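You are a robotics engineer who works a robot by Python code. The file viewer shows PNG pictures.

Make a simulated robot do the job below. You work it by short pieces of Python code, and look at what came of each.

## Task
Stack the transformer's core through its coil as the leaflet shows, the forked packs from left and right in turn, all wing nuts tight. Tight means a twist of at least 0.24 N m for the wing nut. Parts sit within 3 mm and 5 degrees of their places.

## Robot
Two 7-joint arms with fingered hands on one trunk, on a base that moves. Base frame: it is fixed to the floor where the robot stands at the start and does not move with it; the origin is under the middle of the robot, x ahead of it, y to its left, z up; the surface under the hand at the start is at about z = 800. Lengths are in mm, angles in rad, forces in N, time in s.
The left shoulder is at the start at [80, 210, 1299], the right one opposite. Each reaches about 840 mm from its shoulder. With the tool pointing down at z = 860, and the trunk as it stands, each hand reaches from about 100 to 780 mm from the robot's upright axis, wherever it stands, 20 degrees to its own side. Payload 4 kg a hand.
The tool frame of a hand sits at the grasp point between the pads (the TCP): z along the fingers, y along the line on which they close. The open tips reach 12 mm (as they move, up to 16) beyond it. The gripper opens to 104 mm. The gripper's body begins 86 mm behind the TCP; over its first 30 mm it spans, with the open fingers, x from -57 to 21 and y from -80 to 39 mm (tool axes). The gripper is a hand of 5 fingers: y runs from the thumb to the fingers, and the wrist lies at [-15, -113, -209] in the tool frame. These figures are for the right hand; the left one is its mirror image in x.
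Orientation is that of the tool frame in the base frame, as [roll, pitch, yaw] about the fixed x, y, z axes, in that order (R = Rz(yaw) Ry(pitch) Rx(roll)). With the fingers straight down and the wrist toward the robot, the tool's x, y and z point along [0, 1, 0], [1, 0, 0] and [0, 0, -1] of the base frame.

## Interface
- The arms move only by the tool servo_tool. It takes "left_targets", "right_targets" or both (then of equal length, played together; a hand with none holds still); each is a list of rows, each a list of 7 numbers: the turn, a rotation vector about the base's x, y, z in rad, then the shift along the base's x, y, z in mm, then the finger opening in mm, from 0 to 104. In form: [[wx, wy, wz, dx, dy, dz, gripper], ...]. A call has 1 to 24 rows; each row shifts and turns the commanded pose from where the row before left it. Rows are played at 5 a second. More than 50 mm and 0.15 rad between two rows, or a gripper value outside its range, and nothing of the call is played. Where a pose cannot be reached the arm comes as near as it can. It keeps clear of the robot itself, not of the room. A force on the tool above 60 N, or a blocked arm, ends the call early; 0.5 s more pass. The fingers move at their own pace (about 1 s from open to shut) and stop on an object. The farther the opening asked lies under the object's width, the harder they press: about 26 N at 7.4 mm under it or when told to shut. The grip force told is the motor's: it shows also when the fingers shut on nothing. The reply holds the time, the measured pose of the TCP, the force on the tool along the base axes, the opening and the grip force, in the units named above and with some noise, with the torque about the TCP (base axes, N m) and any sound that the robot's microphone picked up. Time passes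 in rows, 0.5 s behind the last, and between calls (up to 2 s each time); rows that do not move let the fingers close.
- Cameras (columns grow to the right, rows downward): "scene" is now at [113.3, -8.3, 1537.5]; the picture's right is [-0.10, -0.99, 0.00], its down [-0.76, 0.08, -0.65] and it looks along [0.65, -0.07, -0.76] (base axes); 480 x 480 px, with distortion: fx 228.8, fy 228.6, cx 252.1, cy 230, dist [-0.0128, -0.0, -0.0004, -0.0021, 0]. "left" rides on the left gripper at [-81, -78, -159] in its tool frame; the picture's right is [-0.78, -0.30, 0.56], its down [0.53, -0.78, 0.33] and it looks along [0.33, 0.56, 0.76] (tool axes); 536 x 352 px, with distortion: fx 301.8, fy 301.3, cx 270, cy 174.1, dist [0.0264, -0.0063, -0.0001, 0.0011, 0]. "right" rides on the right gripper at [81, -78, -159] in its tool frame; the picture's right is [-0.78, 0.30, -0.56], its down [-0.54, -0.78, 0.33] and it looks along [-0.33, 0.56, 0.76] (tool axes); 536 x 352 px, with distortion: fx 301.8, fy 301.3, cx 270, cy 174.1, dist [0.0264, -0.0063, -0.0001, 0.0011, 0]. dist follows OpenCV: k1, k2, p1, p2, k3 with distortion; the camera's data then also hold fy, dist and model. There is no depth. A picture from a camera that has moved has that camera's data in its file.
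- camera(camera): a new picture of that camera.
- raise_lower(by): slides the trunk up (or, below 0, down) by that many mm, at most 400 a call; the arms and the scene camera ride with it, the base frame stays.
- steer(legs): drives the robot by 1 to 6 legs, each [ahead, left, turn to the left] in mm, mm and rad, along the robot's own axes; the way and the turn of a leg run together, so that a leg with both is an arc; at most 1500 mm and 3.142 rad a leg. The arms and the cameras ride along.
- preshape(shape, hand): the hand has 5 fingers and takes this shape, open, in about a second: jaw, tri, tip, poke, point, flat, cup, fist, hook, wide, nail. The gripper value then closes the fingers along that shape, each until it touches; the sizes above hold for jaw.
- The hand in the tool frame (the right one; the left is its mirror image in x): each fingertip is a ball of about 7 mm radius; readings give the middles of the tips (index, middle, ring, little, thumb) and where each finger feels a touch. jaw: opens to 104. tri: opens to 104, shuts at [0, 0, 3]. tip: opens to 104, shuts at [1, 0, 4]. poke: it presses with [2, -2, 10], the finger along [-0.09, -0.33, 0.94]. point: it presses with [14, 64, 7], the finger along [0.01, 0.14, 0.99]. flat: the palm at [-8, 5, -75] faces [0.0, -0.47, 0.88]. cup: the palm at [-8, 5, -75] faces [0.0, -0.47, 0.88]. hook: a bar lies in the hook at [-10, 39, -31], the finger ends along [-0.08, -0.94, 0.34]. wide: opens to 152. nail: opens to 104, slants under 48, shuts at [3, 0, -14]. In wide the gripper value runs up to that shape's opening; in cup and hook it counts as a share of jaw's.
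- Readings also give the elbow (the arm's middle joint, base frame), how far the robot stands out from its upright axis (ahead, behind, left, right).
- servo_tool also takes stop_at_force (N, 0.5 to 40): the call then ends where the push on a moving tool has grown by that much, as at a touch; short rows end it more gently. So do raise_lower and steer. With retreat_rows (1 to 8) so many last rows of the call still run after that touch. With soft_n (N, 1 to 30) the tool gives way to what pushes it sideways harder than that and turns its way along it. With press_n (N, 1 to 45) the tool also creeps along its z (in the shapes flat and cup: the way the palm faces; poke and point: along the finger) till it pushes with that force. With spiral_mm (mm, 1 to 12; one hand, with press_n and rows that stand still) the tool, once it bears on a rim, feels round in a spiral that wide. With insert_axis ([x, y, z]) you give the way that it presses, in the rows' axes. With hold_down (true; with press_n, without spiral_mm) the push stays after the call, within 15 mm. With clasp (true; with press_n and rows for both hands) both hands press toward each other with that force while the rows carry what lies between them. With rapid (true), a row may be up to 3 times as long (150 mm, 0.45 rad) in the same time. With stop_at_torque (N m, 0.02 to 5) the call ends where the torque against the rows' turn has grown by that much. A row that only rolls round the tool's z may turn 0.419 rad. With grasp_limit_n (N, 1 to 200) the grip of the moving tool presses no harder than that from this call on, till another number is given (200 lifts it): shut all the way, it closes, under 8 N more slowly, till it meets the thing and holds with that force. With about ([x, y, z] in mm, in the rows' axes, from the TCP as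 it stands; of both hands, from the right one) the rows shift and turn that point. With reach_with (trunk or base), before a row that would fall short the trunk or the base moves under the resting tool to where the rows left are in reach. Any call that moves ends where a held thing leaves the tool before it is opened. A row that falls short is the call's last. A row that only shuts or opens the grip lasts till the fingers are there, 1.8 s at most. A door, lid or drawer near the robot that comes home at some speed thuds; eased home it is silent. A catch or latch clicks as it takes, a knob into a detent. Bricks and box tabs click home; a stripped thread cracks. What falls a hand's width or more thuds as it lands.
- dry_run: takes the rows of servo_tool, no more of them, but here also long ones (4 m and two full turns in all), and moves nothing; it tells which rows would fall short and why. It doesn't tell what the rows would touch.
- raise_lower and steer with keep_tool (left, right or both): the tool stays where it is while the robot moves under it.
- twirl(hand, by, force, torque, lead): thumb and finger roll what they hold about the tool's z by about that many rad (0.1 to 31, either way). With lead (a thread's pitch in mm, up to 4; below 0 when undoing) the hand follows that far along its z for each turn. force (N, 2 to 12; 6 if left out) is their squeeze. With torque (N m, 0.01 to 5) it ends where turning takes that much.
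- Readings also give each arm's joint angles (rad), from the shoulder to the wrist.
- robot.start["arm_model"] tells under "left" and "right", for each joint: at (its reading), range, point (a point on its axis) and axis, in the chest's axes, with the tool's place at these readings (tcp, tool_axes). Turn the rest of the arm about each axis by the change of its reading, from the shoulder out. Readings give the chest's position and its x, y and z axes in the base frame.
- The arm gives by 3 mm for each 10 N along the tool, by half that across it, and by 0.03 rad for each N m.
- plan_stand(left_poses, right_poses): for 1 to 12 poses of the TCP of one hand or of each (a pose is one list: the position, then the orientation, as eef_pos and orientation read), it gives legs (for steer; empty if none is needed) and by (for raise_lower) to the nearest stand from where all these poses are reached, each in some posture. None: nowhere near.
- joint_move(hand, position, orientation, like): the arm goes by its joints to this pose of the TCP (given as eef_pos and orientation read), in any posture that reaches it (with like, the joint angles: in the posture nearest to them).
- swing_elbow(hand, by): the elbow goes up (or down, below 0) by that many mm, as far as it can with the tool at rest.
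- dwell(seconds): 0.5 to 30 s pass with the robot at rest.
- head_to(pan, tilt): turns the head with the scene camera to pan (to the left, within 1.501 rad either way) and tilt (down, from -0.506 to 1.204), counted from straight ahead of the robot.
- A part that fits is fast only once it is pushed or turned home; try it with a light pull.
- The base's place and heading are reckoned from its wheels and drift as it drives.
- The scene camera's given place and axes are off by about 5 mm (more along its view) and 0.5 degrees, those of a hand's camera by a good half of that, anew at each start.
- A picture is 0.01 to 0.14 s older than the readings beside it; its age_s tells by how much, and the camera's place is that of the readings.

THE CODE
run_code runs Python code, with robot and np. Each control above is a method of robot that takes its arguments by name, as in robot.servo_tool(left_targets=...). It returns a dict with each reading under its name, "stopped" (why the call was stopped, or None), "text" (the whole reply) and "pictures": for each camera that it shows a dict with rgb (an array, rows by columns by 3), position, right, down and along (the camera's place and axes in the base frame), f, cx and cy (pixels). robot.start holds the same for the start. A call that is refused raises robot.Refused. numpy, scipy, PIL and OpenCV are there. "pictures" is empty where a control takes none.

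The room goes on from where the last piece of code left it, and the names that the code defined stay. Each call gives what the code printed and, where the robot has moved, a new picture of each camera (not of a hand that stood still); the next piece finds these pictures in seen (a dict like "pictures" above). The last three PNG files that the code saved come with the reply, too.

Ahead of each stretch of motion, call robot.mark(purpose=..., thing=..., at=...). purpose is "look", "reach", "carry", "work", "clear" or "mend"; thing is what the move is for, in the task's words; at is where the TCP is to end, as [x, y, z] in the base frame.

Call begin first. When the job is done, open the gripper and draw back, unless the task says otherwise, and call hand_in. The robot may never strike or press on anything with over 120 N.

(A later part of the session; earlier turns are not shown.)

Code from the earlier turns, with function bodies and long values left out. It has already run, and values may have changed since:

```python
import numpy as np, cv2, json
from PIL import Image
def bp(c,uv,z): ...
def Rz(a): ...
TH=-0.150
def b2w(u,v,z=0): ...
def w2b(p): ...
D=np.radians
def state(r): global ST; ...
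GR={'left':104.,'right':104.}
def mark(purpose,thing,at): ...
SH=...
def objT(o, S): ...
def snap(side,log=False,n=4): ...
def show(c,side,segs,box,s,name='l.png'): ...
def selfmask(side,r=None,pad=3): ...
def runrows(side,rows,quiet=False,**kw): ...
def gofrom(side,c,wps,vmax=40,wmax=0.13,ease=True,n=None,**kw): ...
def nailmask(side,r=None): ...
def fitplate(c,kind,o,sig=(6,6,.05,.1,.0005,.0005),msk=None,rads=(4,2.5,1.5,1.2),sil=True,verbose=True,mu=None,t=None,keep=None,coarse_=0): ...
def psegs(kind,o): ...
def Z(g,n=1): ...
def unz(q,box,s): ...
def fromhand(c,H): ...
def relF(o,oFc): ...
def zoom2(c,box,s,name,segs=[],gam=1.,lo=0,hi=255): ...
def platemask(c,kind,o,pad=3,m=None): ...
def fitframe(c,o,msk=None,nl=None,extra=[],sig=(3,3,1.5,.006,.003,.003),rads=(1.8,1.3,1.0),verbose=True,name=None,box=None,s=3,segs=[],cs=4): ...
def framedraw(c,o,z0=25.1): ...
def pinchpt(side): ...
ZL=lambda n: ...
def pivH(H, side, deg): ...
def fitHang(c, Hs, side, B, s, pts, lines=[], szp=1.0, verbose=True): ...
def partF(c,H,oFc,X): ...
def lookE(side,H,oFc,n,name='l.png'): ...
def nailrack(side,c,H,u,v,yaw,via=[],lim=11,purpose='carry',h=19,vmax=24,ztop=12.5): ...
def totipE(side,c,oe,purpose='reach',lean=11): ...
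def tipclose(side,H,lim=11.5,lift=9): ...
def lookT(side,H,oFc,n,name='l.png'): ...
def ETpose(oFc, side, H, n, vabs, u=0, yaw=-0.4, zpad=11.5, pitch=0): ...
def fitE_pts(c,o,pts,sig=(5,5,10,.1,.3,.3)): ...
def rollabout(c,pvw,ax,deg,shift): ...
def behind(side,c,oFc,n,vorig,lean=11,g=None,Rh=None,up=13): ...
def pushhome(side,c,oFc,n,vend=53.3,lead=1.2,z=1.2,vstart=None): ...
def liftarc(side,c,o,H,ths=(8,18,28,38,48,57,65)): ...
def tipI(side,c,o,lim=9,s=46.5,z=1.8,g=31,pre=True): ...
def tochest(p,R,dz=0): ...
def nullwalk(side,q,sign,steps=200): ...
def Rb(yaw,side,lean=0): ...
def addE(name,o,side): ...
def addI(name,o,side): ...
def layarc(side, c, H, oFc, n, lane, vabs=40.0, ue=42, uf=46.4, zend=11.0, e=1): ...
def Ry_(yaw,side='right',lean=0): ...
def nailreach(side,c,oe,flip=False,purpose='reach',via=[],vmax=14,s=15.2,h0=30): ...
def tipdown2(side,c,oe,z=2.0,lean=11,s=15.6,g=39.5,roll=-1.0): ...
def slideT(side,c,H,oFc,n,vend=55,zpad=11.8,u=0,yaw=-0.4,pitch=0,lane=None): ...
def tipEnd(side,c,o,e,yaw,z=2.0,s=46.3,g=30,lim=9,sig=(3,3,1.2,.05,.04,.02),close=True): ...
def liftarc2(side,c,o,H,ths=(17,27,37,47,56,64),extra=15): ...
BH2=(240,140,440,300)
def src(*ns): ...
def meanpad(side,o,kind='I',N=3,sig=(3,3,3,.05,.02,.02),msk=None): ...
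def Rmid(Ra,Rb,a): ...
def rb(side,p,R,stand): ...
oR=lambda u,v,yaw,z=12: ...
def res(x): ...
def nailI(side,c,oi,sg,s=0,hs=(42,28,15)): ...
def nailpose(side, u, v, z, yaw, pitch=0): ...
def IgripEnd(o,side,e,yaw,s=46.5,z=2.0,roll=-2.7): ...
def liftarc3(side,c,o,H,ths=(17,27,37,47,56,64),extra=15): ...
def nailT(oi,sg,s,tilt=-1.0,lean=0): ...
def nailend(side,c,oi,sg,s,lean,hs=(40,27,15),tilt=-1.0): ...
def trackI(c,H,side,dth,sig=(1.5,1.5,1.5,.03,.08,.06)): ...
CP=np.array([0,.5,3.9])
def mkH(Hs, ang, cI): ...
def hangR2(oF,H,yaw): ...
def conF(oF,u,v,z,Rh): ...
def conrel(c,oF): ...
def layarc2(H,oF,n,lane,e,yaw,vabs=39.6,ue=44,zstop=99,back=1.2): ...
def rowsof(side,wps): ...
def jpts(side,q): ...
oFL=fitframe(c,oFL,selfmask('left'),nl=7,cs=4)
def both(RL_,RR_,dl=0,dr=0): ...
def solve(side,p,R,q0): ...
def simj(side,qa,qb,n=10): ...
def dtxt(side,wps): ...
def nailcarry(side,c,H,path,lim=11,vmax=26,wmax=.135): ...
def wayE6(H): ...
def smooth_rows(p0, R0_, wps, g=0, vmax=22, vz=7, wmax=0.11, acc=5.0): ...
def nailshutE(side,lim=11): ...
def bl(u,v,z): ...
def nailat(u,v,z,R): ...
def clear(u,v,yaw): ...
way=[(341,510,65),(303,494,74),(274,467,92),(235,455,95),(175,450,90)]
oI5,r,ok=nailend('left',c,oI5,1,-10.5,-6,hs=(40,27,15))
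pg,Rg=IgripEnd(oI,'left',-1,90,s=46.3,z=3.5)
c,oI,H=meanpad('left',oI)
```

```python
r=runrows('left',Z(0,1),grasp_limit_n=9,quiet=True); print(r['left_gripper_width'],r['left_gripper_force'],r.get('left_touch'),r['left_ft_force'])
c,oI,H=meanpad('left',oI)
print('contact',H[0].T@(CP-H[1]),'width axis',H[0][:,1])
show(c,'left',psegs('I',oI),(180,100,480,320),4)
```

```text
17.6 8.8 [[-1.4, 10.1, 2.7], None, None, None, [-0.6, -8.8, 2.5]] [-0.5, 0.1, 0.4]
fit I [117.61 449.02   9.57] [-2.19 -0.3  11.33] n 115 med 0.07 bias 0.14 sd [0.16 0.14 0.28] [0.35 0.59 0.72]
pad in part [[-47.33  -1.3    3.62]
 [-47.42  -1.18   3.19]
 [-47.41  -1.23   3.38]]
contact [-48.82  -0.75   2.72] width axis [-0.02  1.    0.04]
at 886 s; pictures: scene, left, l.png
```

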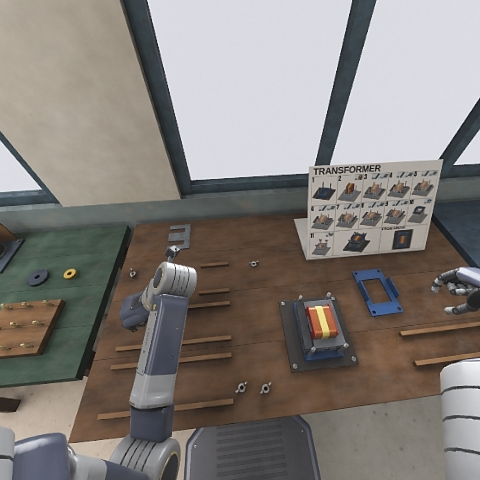

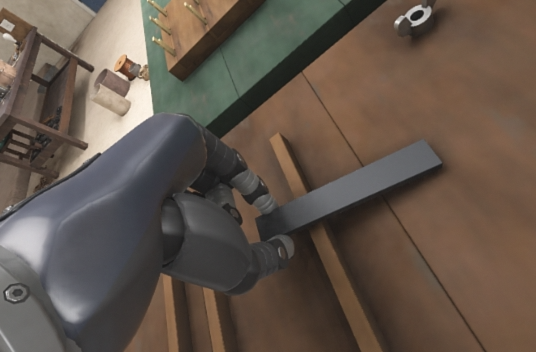

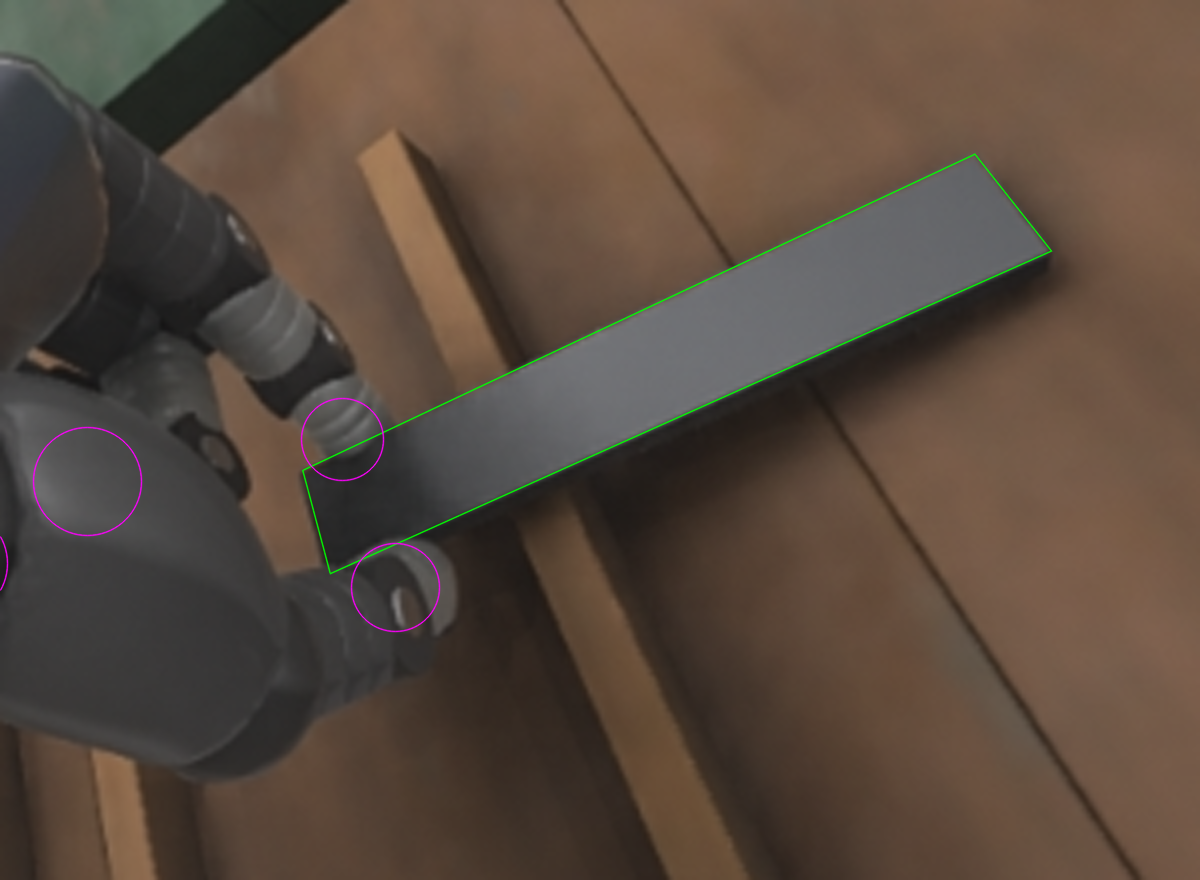

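```python
W=liftarc3('left',c,oI,H,ths=(17,24,31,38,47,56,64))
print([w2b(w[0]).round() for w in W])
mark('carry','straight pack',conF(oFL,44,-39,ZL(7)+10,Ry_(-90,'left')))
r=gofrom('left',c,W[:4],vmax=9)
c=snap('left'); oI,H=trackI(c,H,'left',27)
show(c,'left',psegs('I',oI),(180,100,480,320),4)
```

```text
[array([ 73., 449., 836.]), array([ 78., 449., 847.]), array([ 84., 449., 859.]), array([ 91., 449., 869.]), array([102., 448., 881.]), array([115., 448., 890.]), array([128., 447., 897.]), array([135., 447., 912.])]
left p [863.4 285.8 868.7] bench [ 91.25 449.48 868.7 ] yaw 88.53 zaxis [ 0.01  0.04 -1.  ] F [0.1, -0.1, -0.5] M [0.0, 0.04, 0.02] w 17.7 gf 9.2
t 887.7 stopped: None ['left_touch: [[-1.2, 9.9, 3.3], -, -, -, [-0.1, -8.4, 2.5]]', "left joints allow a turn about the tool's z of: [2.967, -2.269]", 'stops so far: 1']
score 2.8 contact in I [-48.18   2.43   2.74] pad [-46.63   1.94   2.63] long [-0.94 -0.01 -0.33] ang -19.1 width [-0.01  1.    0.01]
at 888 s; pictures: scene, left, l.png
```

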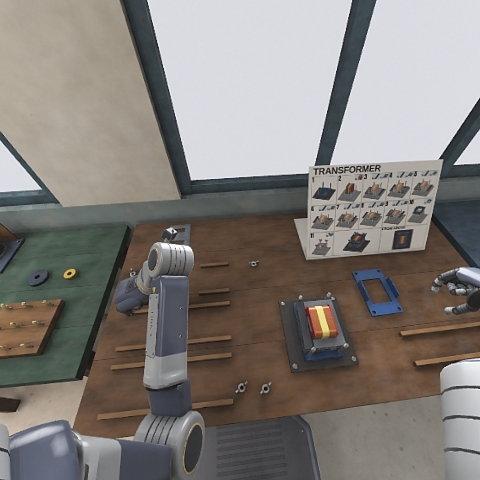

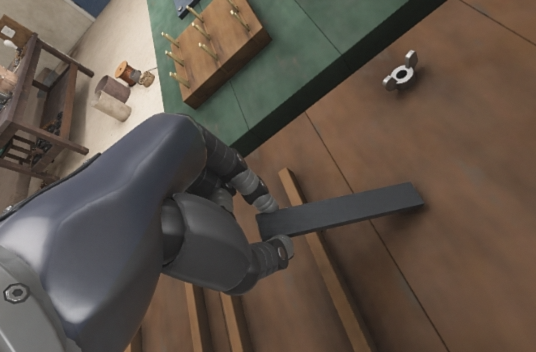

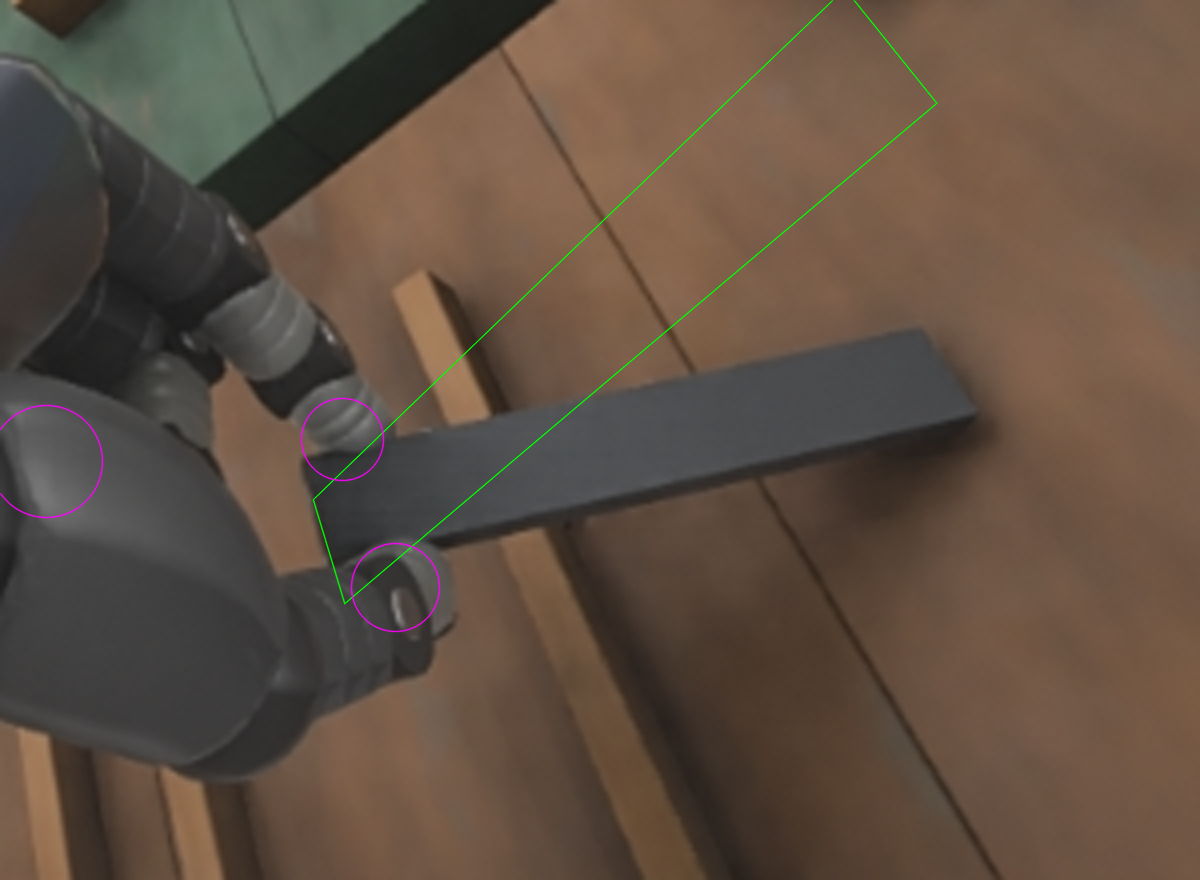

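```python
Rr_=pivH(H,'left',-57)[0]; H=(Rr_,CP-Rr_@np.array([-48.6,-0.75,2.7]))
oI,H=trackI(c,H,'left',0); print('contact',H[0].T@(CP-H[1]))
show(c,'left',psegs('I',oI),(180,100,480,320),4)
```

```text
score 66.4 contact in I [-48.94  -0.7    2.38] pad [-47.99  -1.2    3.61] long [-0.79 -0.04  0.62] ang 38.1 width [-0.01  1.    0.05]
contact [-48.94  -0.7    2.38]
at 888 s; pictures: l.png
```

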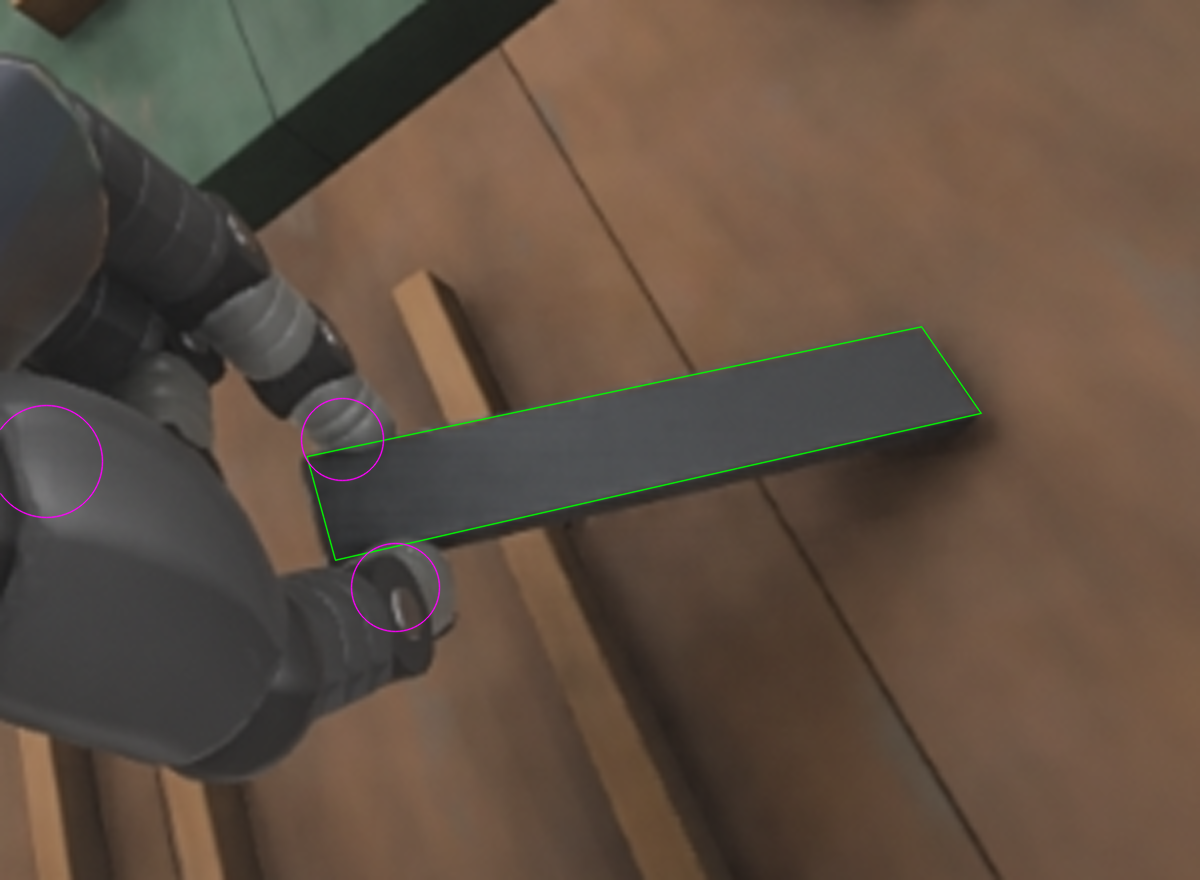

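```python
r=gofrom('left',c,W[4:],vmax=9)
c=snap('left'); H38=H
oI,H=trackI(c,H38,'left',-32); print('contact',H[0].T@(CP-H[1]))
show(c,'left',psegs('I',oI),(180,100,480,320),4)
```

```text
left p [908.4 277.2 911.5] bench [137.03 447.71 911.5 ] yaw 89.09 zaxis [ 0.    0.04 -1.  ] F [0.3, -0.1, -0.4] M [0.0, 0.05, 0.01] w 16.9 gf 8.7
t 889.9 stopped: None ['left_touch: [[-0.4, 10.8, 2.4], -, -, -, [-0.8, -7.8, 2.8]]', "left joints allow a turn about the tool's z of: [2.443, -2.094]", 'stops so far: 1']
score 36.8 contact in I [-47.7   -1.49   2.21] pad [-47.44  -2.13   3.69] long [-0.4  -0.06  0.92] ang 66.4 width [0.07 0.99 0.09]
contact [-47.7   -1.49   2.21]
at 890 s; pictures: scene, left, l.png
```

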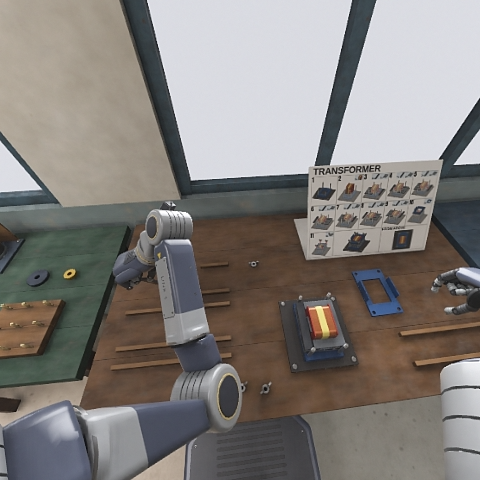

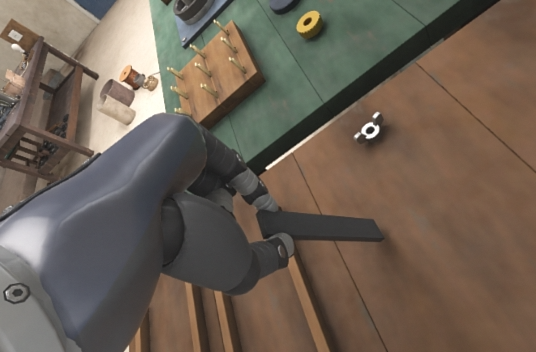

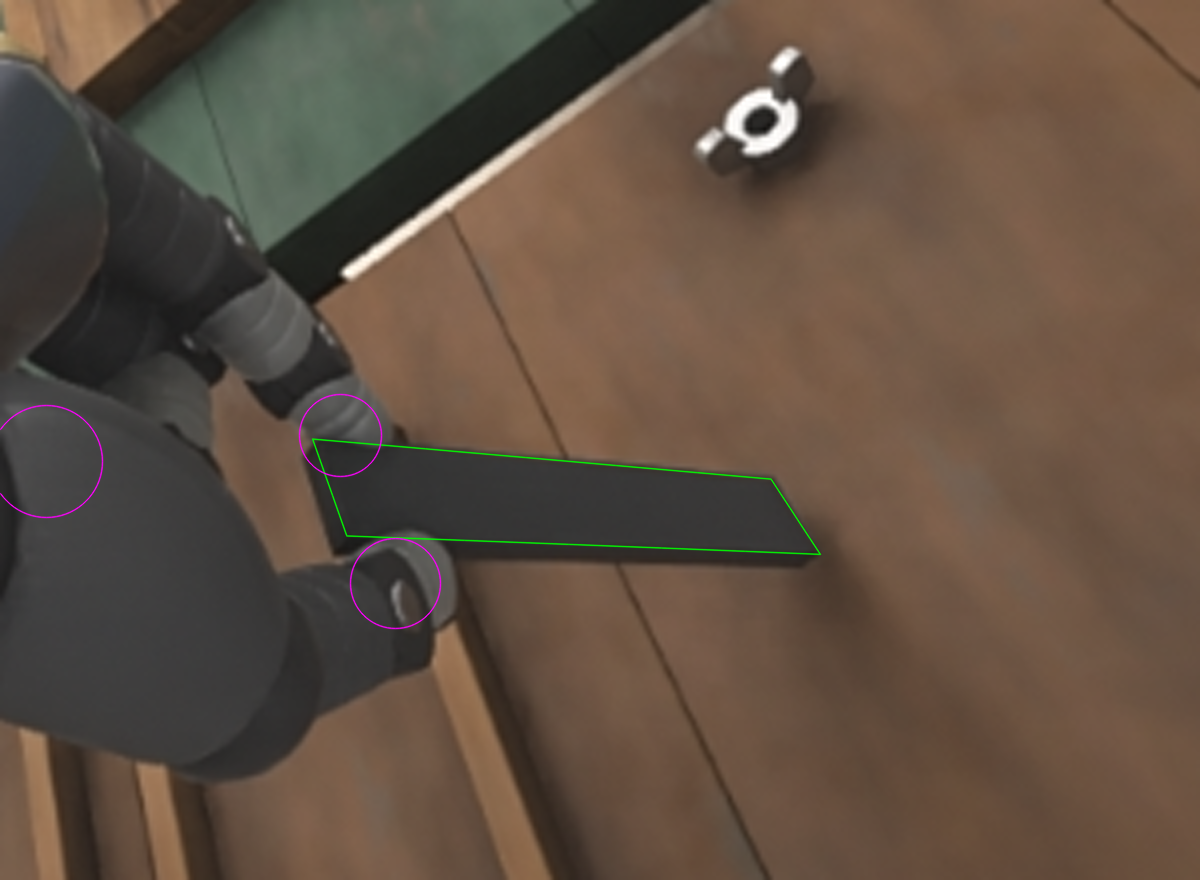

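```python
Hs=mkH(H38,70,[-48.7,-0.75,2.5]); Rh=hangR2(oFL,Hs,-90)
Rk=lambda yaw: Rz(D(yaw+90))@Rh
w1=[(c['hp']+[0,0,12],c['hR'],0),(b2w(125,385,955),Rk(40),0),(b2w(85,235,990),Rk(-25),0)]
w2=[(conF(oFL,25,70,207,Rk(-70)),Rk(-70),0),(conF(oFL,0,-52,205,Rh),Rh,0),(conF(oFL,0,-52,ZL(7)+119,Rh),Rh,0)]
print(dtxt('left',w1+w2))
rows1=smooth_rows(c['hp'],c['hR'],w1,0,vmax=24,vz=9,wmax=.115,acc=4.); rows2=smooth_rows(w1[-1][0],w1[-1][1],w2,0,vmax=22,vz=8,wmax=.115,acc=7.); print(len(rows1),len(rows2))
if len(rows1)<=24 and len(rows2)<=24:
    r=runrows('left',rows1)
    if not r['stopped']: r=runrows('left',rows2)
c=snap('left'); show(c,'left',psegs('I',fromhand(c,Hs))+framedraw(c,oFL),(136,0,536,352),3)
```

```text
every row is in reach
22 19
left p [826.9  75.5 990.5] bench [ 86.59 236.09 990.5 ] yaw -23.56 zaxis [ 0.05 -0.02 -1.  ] F [0.4, -1.3, -0.5] M [-0.01, -0.02, -0.02] w 16.5 gf 8.7
t 894.5 stopped: None ['left_touch: [[0.1, 10.6, 3.1], -, -, -, [-0.1, -8.5, 2.8]]', "left joints allow a turn about the tool's z of: [0.524, -3.665]", 'stops so far: 1']
left p [ 701.2 -186.1  986. ] bench [  1.4  -41.36 986.  ] yaw -88.52 zaxis [-0.01 -0.06 -1.  ] F [0.4, 1.7, -1.4] M [0.01, -0.04, 0.01] w 16.5 gf 8.8
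t 898.6 stopped: None ['left_touch: [[0.0, 9.9, 3.1], -, -, -, [-0.2, -9.1, 2.7]]', "left joints allow a turn about the tool's z of: [1.92, -1.222]", 'stops so far: 1']
at 899 s; pictures: scene, left, l.png
```

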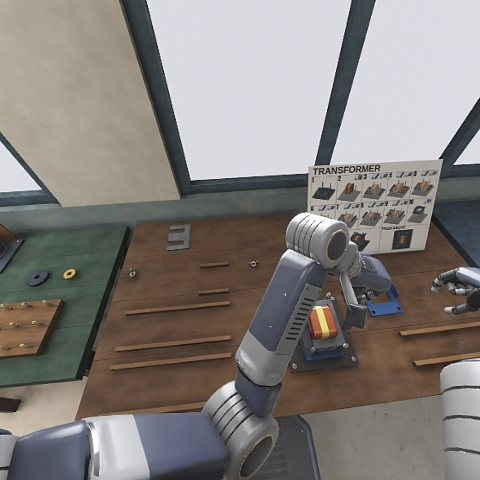

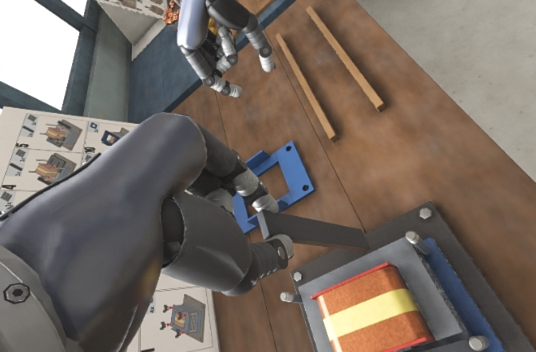

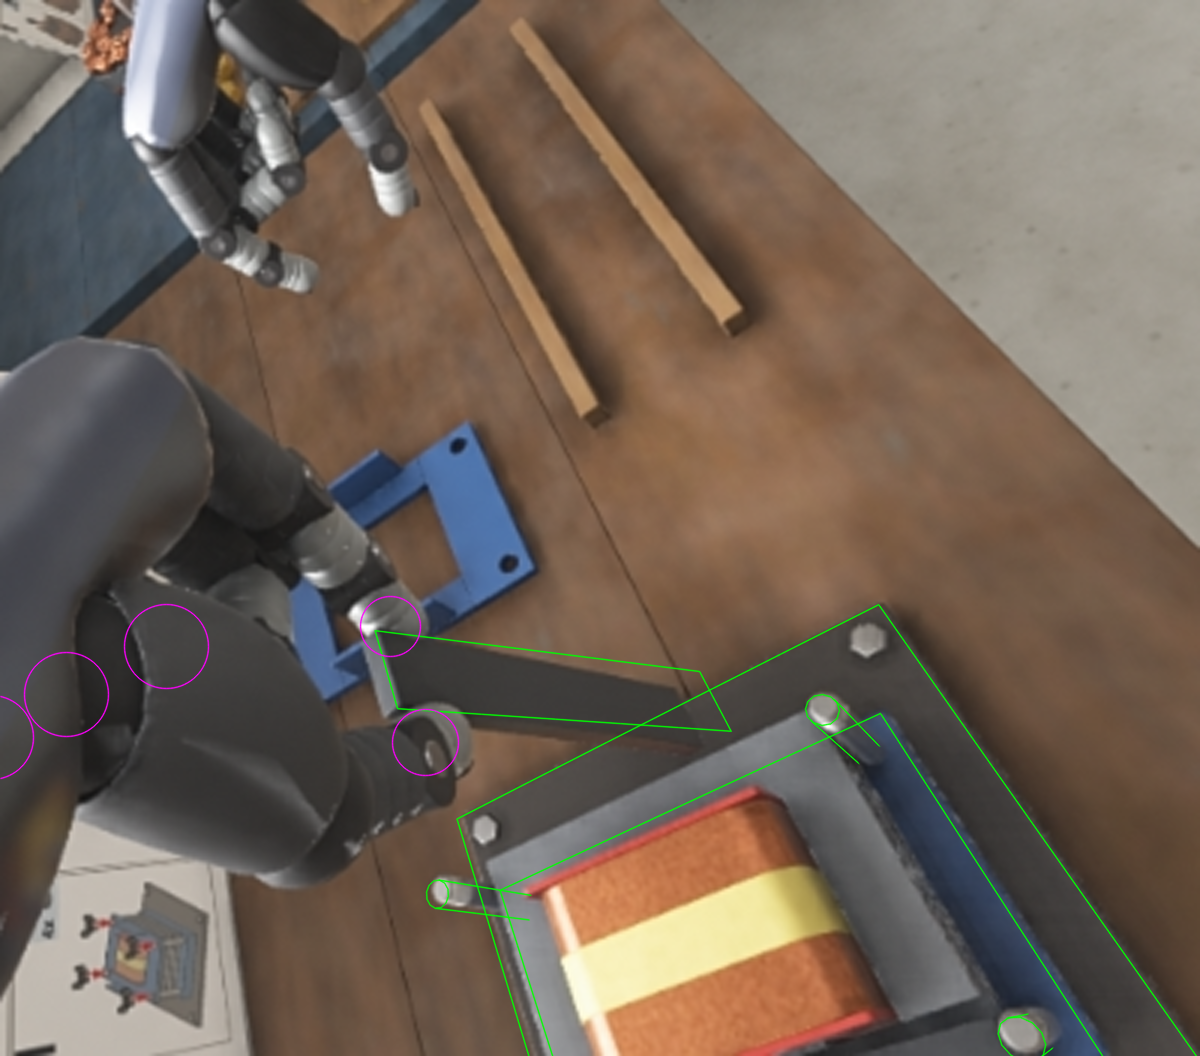

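```python
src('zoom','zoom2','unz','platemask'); print(BH2,CP)
c=snap('left',n=8)
Hs=mkH(H38,76,[-48.7,-0.75,2.5])
m=platemask(c,'I',fromhand(c,Hs),m=selfmask('left'))
oFL=fitframe(c,oFL,m,nl=7,cs=4); oFL=fitframe(c,oFL,m,nl=7,cs=0)
x0,y0,x1,y1=BH2; im=c['rgb'][y0:y1,x0:x1].astype(float); im=np.clip((im-30)*2.6,0,255).astype(np.uint8)
Image.fromarray(cv2.resize(im,None,fx=5,fy=5,interpolation=cv2.INTER_CUBIC)).save('z.png')
```

```text
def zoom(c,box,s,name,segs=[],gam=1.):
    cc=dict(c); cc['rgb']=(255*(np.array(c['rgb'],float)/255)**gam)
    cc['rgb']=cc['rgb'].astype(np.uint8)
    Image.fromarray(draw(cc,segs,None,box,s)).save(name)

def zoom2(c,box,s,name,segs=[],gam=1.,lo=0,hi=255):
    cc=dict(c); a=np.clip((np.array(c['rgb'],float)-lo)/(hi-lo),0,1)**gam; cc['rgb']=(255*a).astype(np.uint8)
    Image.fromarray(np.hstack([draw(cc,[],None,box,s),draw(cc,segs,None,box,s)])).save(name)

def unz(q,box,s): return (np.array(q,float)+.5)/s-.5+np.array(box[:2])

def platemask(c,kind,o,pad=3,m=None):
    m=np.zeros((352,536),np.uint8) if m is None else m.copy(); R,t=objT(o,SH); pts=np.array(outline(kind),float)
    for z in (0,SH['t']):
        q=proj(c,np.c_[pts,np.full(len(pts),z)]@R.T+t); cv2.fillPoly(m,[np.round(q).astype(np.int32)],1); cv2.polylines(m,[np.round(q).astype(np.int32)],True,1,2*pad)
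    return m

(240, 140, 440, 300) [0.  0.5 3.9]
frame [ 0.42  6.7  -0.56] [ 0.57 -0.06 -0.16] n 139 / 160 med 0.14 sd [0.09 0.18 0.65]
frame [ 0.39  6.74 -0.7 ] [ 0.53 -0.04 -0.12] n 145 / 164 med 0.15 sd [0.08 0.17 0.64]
at 899 s; pictures: z.png
```

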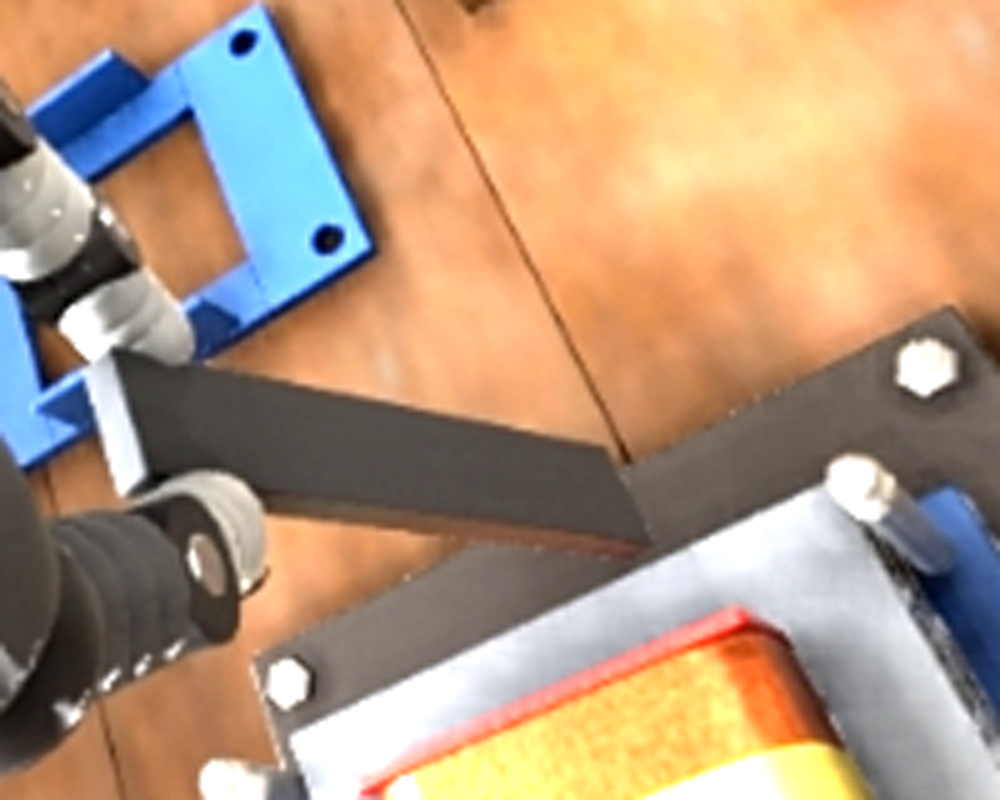

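```python
L_=57.15
H=fitHang(c,Hs,'left',BH2,5,[((-L_,9.5,6),(112,347)),((-L_,-9.5,6),(148,473)),((-L_,9.5,0),(84,367)),((-L_,-9.5,0),(120,497)),((L_,9.5,6),(606,447)),((L_,-9.5,6),(650,543))],[((-L_,-9.5,0),(L_,-9.5,0),(270,513)),((-L_,-9.5,0),(L_,-9.5,0),(480,544))])
print('contact',H[0].T@(CP-H[1]),'conrel',conrel(c,oFL))
oI=fromhand(c,H); RI,tI=objT(oI,SH); RF,tF=objT(oFL,SH); print('far end',[ (RF.T@(RI@np.array([L_,y,0])+tI-tF)).round(1) for y in (-9.5,9.5)])
W=layarc2(H,oFL,7,-1,-1,-90,vabs=39.8,ue=43,zstop=101,back=2.5); print(dtxt('left',W))
zoom2(c,BH2,4,'z.png',psegs('I',oI),lo=30,hi=140)
```

```text
res [-0.  -0.7  0.2  0.1  0.1  0.2 -0.2  0.  -0.5 -0.2  0.4  0.3 -0.6  0.3] pad in I [-49.28  -1.92   4.09] long axis (tool) [-0.25 -0.05  0.97] hang 75.6 width axis [-0.02  1.    0.05]
contact [-49.29  -1.43   2.53] conrel [  1.8  -51.42 181.16]
far end [array([-22.1, -44.2,  77.3]), array([-22.2, -63.2,  77.5])]
[[ 22.2 167.9]
 [ 13.5 163.5]
 [  2.5 159.9]
 [ -8.1 155.2]
 [-18.1 149.4]
 [-27.5 142.7]
 [-36.1 135.2]
 [-43.9 126.8]
 [-46.8 117.6]
 [-46.8 107.9]
 [-46.8 101. ]]
every row is in reach
at 899 s; pictures: scene, z.png
```

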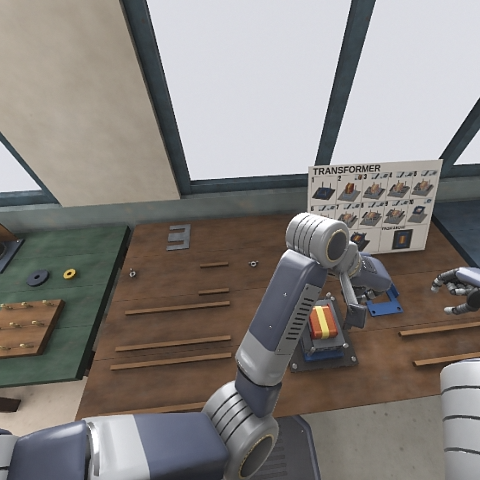

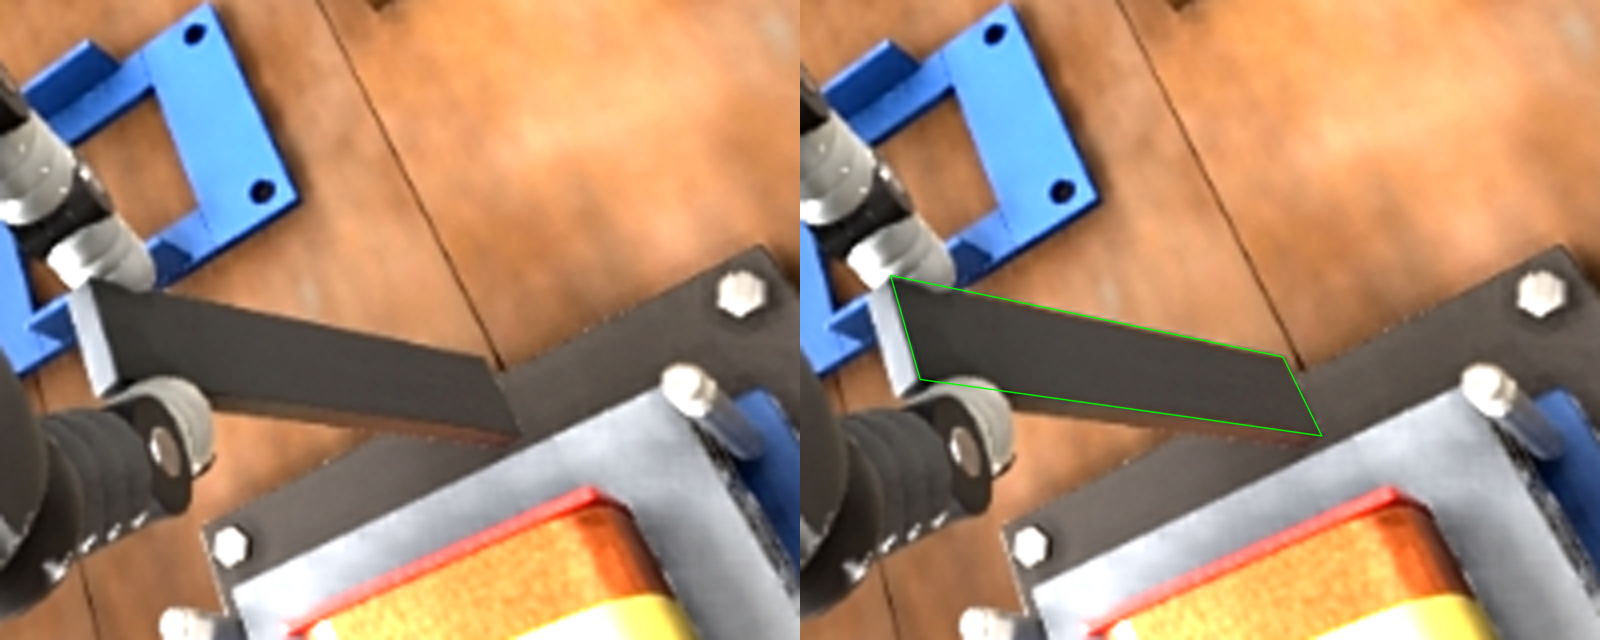

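```python
W=layarc2(H,oFL,7,-1,-1,-90,vabs=39.2,ue=43,zstop=101,back=2.5)
mark('carry','straight pack',conF(oFL,49,-39,ZL(7)+10,W[-1][1]))
r=gofrom('left',c,W,vmax=10,stop_at_force=4)
c=snap('left',n=8); Hs2=mkH(H,21,[-49.3,-1.4,2.5])
m=platemask(c,'I',fromhand(c,Hs2),m=selfmask('left'))
oFL=fitframe(c,oFL,m,nl=7,cs=3)
oI,H2=trackI(c,Hs2,'left',0); print('contact',H2[0].T@(CP-H2[1]),'conrel',conrel(c,oFL),'rel',relF(oI,oFL))
show(c,'left',psegs('I',oI)+framedraw(c,oFL),(136,0,536,352),3)
```

```text
[[ 22.2 167.9]
 [ 13.5 163.5]
 [  2.5 159.9]
 [ -8.1 155.2]
 [-18.1 149.4]
 [-27.5 142.7]
 [-36.1 135.2]
 [-43.9 126.8]
 [-46.8 117.6]
 [-46.8 107.9]
 [-46.8 101. ]]
left p [ 689.3 -174.2  967.7] bench [-12.15 -31.37 967.7 ] yaw -88.19 zaxis [ 0.   -0.05 -1.  ] F [0.9, -0.1, 1.4] M [0.04, -0.02, -0.01] w 16.8 gf 9.2
t 901.0 stopped: stopped in row 6 (left hand): the force on the tool changed by as much as was asked; the commanded pose now lies on the row's line, as far along as the tool got ['left_touch: [[-0.4, 10.0, 3.1], -, -, -, [0.4, -8.9, 2.7]]', "left joints allow a turn about the tool's z of: [2.094, -1.222]", 'stops so far: 1', "stopped in row 6 (left hand): the force on the tool changed by as much as was asked; the commanded pose now lies on the row's line, as far along as the tool got"]
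frame [-1.14  7.57 -0.16] [ 0.62 -0.09 -0.14] n 157 / 183 med 0.2 sd [0.09 0.19 0.69]
score 6.8 contact in I [-49.94  -0.78   3.18] pad [-48.69  -1.25   4.13] long [-0.92 -0.05  0.39] ang 23.0 width [-0.03  1.    0.04]
contact [-49.94  -0.78   3.18] conrel [-10.86 -40.62 163.9 ] rel [-55.53 -41.11 141.33 179.62  23.16   0.19]
at 901 s; pictures: scene, left, l.png
```

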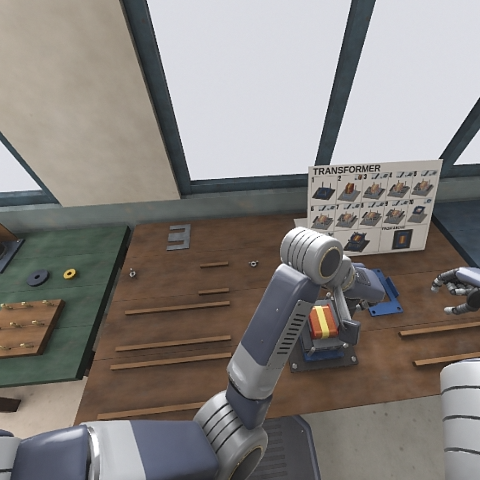

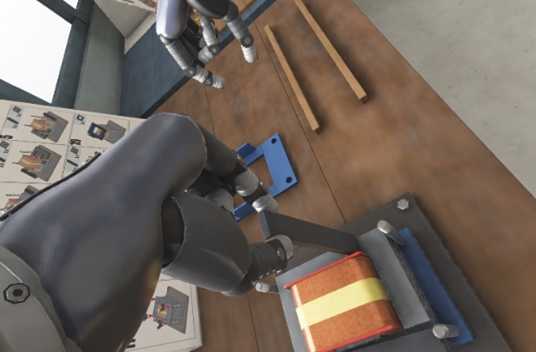

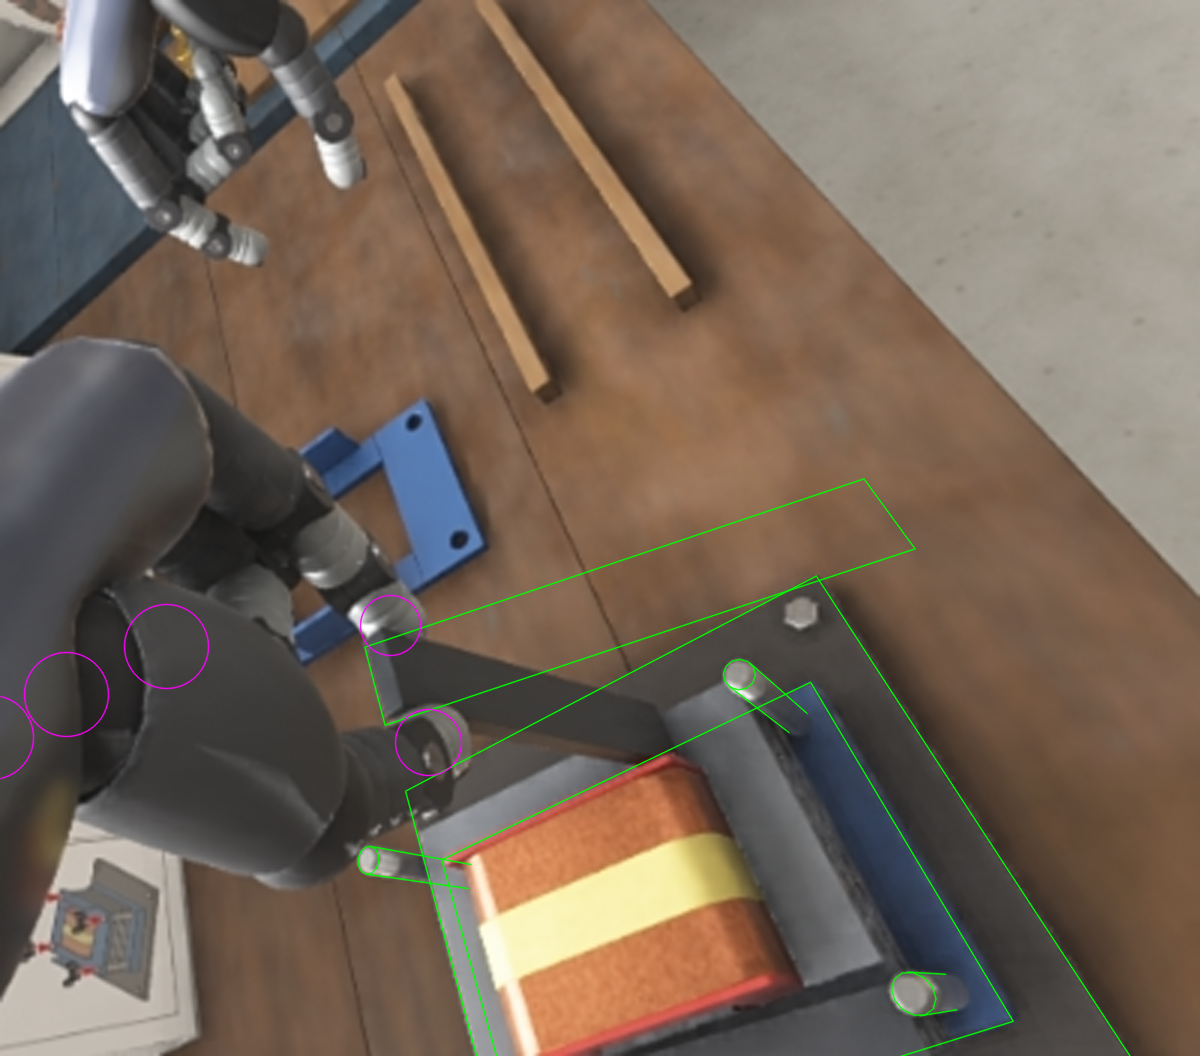

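```python
x0,y0,x1,y1=BH2; im=c['rgb'][y0:y1,x0:x1].astype(float); im=np.clip((im-30)*2.6,0,255).astype(np.uint8)
Image.fromarray(cv2.resize(im,None,fx=5,fy=5,interpolation=cv2.INTER_CUBIC)).save('z.png')
```

```text
at 901 s; pictures: z.png
```

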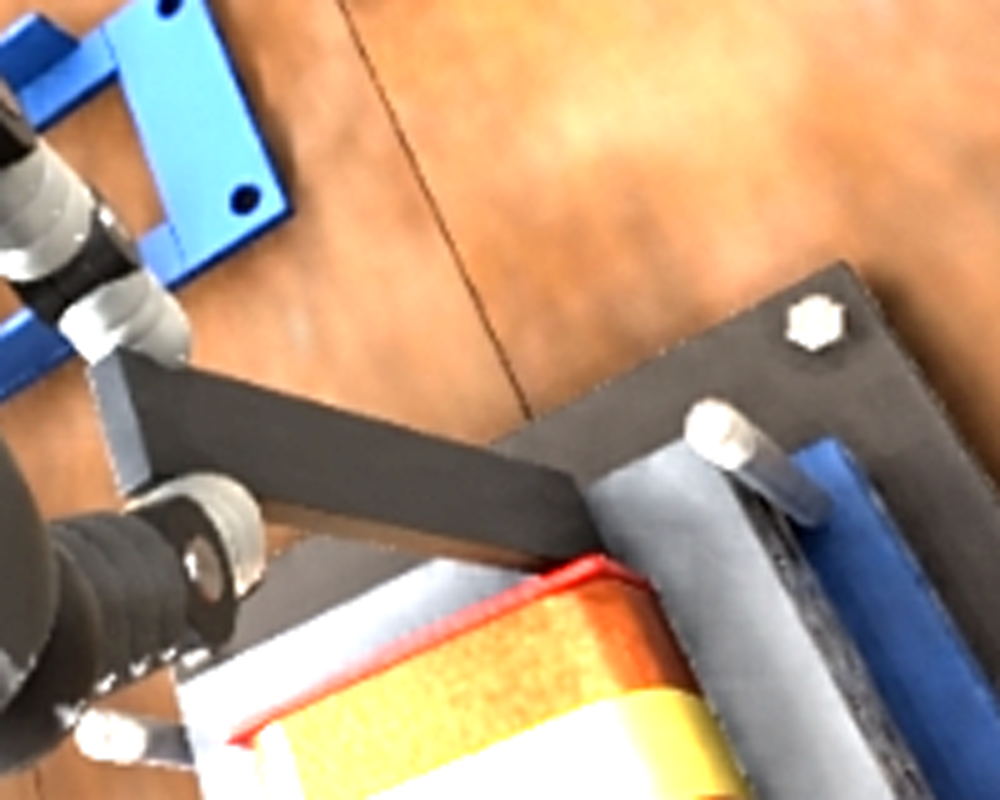

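```python
H=fitHang(c,mkH(H,79,[-49.3,-1.4,2.5]),'left',BH2,5,[((-L_,9.5,6),(117,348)),((-L_,-9.5,6),(152,474)),((-L_,9.5,0),(88,368)),((-L_,-9.5,0),(123,497)),((L_,9.5,6),(573,474))],[((-L_,-9.5,0),(L_,-9.5,0),(290,526)),((-L_,-9.5,0),(L_,-9.5,0),(430,556)),((-L_,-9.5,6),(L_,-9.5,6),(400,526)),((L_,9.5,6),(L_,-9.5,6),(600,535)),((-L_,9.5,6),(L_,9.5,6),(350,412))])
print('contact',H[0].T@(CP-H[1]),'conrel',conrel(c,oFL))
oI=fromhand(c,H); RI,tI=objT(oI,SH); RF,tF=objT(oFL,SH); print('far end',[ (RF.T@(RI@np.array([L_,y,0])+tI-tF)).round(1) for y in (-9.5,9.5)], relF(oI,oFL))
print('foot by ray',RF.T@(bp(c,unz((573,474),BH2,5),tF[2]+61.1+1.2)-tF))
```

```text
res [ 0.  -0.6  0.4 -0.  -0.1  0.2 -0.2  0.  -0.2 -0.  -0.7 -0.1  0.1  0.2  0.2] pad in I [-50.25  -2.02   4.77] long axis (tool) [-0.18 -0.06  0.98] hang 79.7 width axis [-0.02  1.    0.06]
contact [-50.16  -1.52   3.22] conrel [-10.86 -40.62 163.9 ]
far end [array([-26.8, -31.6,  57.8]), array([-26.7, -50.6,  57.6])] [-16.61 -41.66 113.95 177.06  79.74  -3.36]
foot by ray [-33.6  -49.26  62.3 ]
at 901 s; pictures: none, as the robot has not moved
```

```python
u0,v0,z0=conrel(c,oFL); Lb=105.; th0=79.7; uf=u0-Lb*np.cos(D(th0)); zf=z0-Lb*np.sin(D(th0))
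pts=[]
for th in (75,69,63,57,51,45,39,33,27):
    pts.append((min(uf+Lb*np.cos(D(th))-max(57-th,0)*0.12,46.5),zf+Lb*np.sin(D(th))+(0.8 if th>55 else 0.3)))
pts.append((46.5,101)); print(np.round(pts,1))
Rh=c['hR']; W=[(conF(oFL,u,-39.2,z,Rh),Rh,0) for u,z in pts]
r=gofrom('left',c,W,vmax=10,stop_at_force=4)
c=snap('left',n=8); Hs2=mkH(H,22,[-49,-1.4,2.5])
m=platemask(c,'I',fromhand(c,Hs2),m=selfmask('left'))
oFL=fitframe(c,oFL,m,nl=7,cs=3)
oI,H2=trackI(c,Hs2,'left',0); print('contact',H2[0].T@(CP-H2[1]),'conrel',conrel(c,oFL),'rel',relF(oI,oFL))
show(c,'left',psegs('I',oI)+framedraw(c,oFL),(136,0,536,352),3)
```

```text
[[ -2.5 162.8]
 [  8.  159.4]
 [ 18.  154.9]
 [ 27.6 149.4]
 [ 35.7 142.5]
 [ 43.2 135.1]
 [ 46.5 127. ]
 [ 46.5 118.1]
 [ 46.5 108.6]
 [ 46.5 101. ]]
left p [ 747.7 -179.3  901.9] bench [ 46.36 -27.68 901.9 ] yaw -88.22 zaxis [-0.01 -0.05 -1.  ] F [0.1, 0.5, -0.6] M [0.01, -0.01, 0.01] w 17.0 gf 9.3
t 905.4 stopped: None ['left_touch: [[-0.4, 9.4, 3.0], -, -, -, [-0.5, -9.1, 3.2]]', "left joints allow a turn about the tool's z of: [1.571, -2.967]", 'stops so far: 1']
frame [ 1.05  7.06 -0.11] [ 0.75 -0.13 -0.36] n 86 / 95 med 0.14 sd [0.09 0.36 0.26]
score 46.0 contact in I [-48.31  -1.26   5.74] pad [-46.97  -1.78   6.51] long [-0.96 -0.03  0.28] ang 16.5 width [-0.01  1.    0.08]
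contact [-48.31  -1.26   5.74] conrel [ 46.97 -38.03  98.32] rel [   2.26  -39.14   79.13 -179.93   16.41   -2.01]
at 905 s; pictures: scene, left, l.png
```

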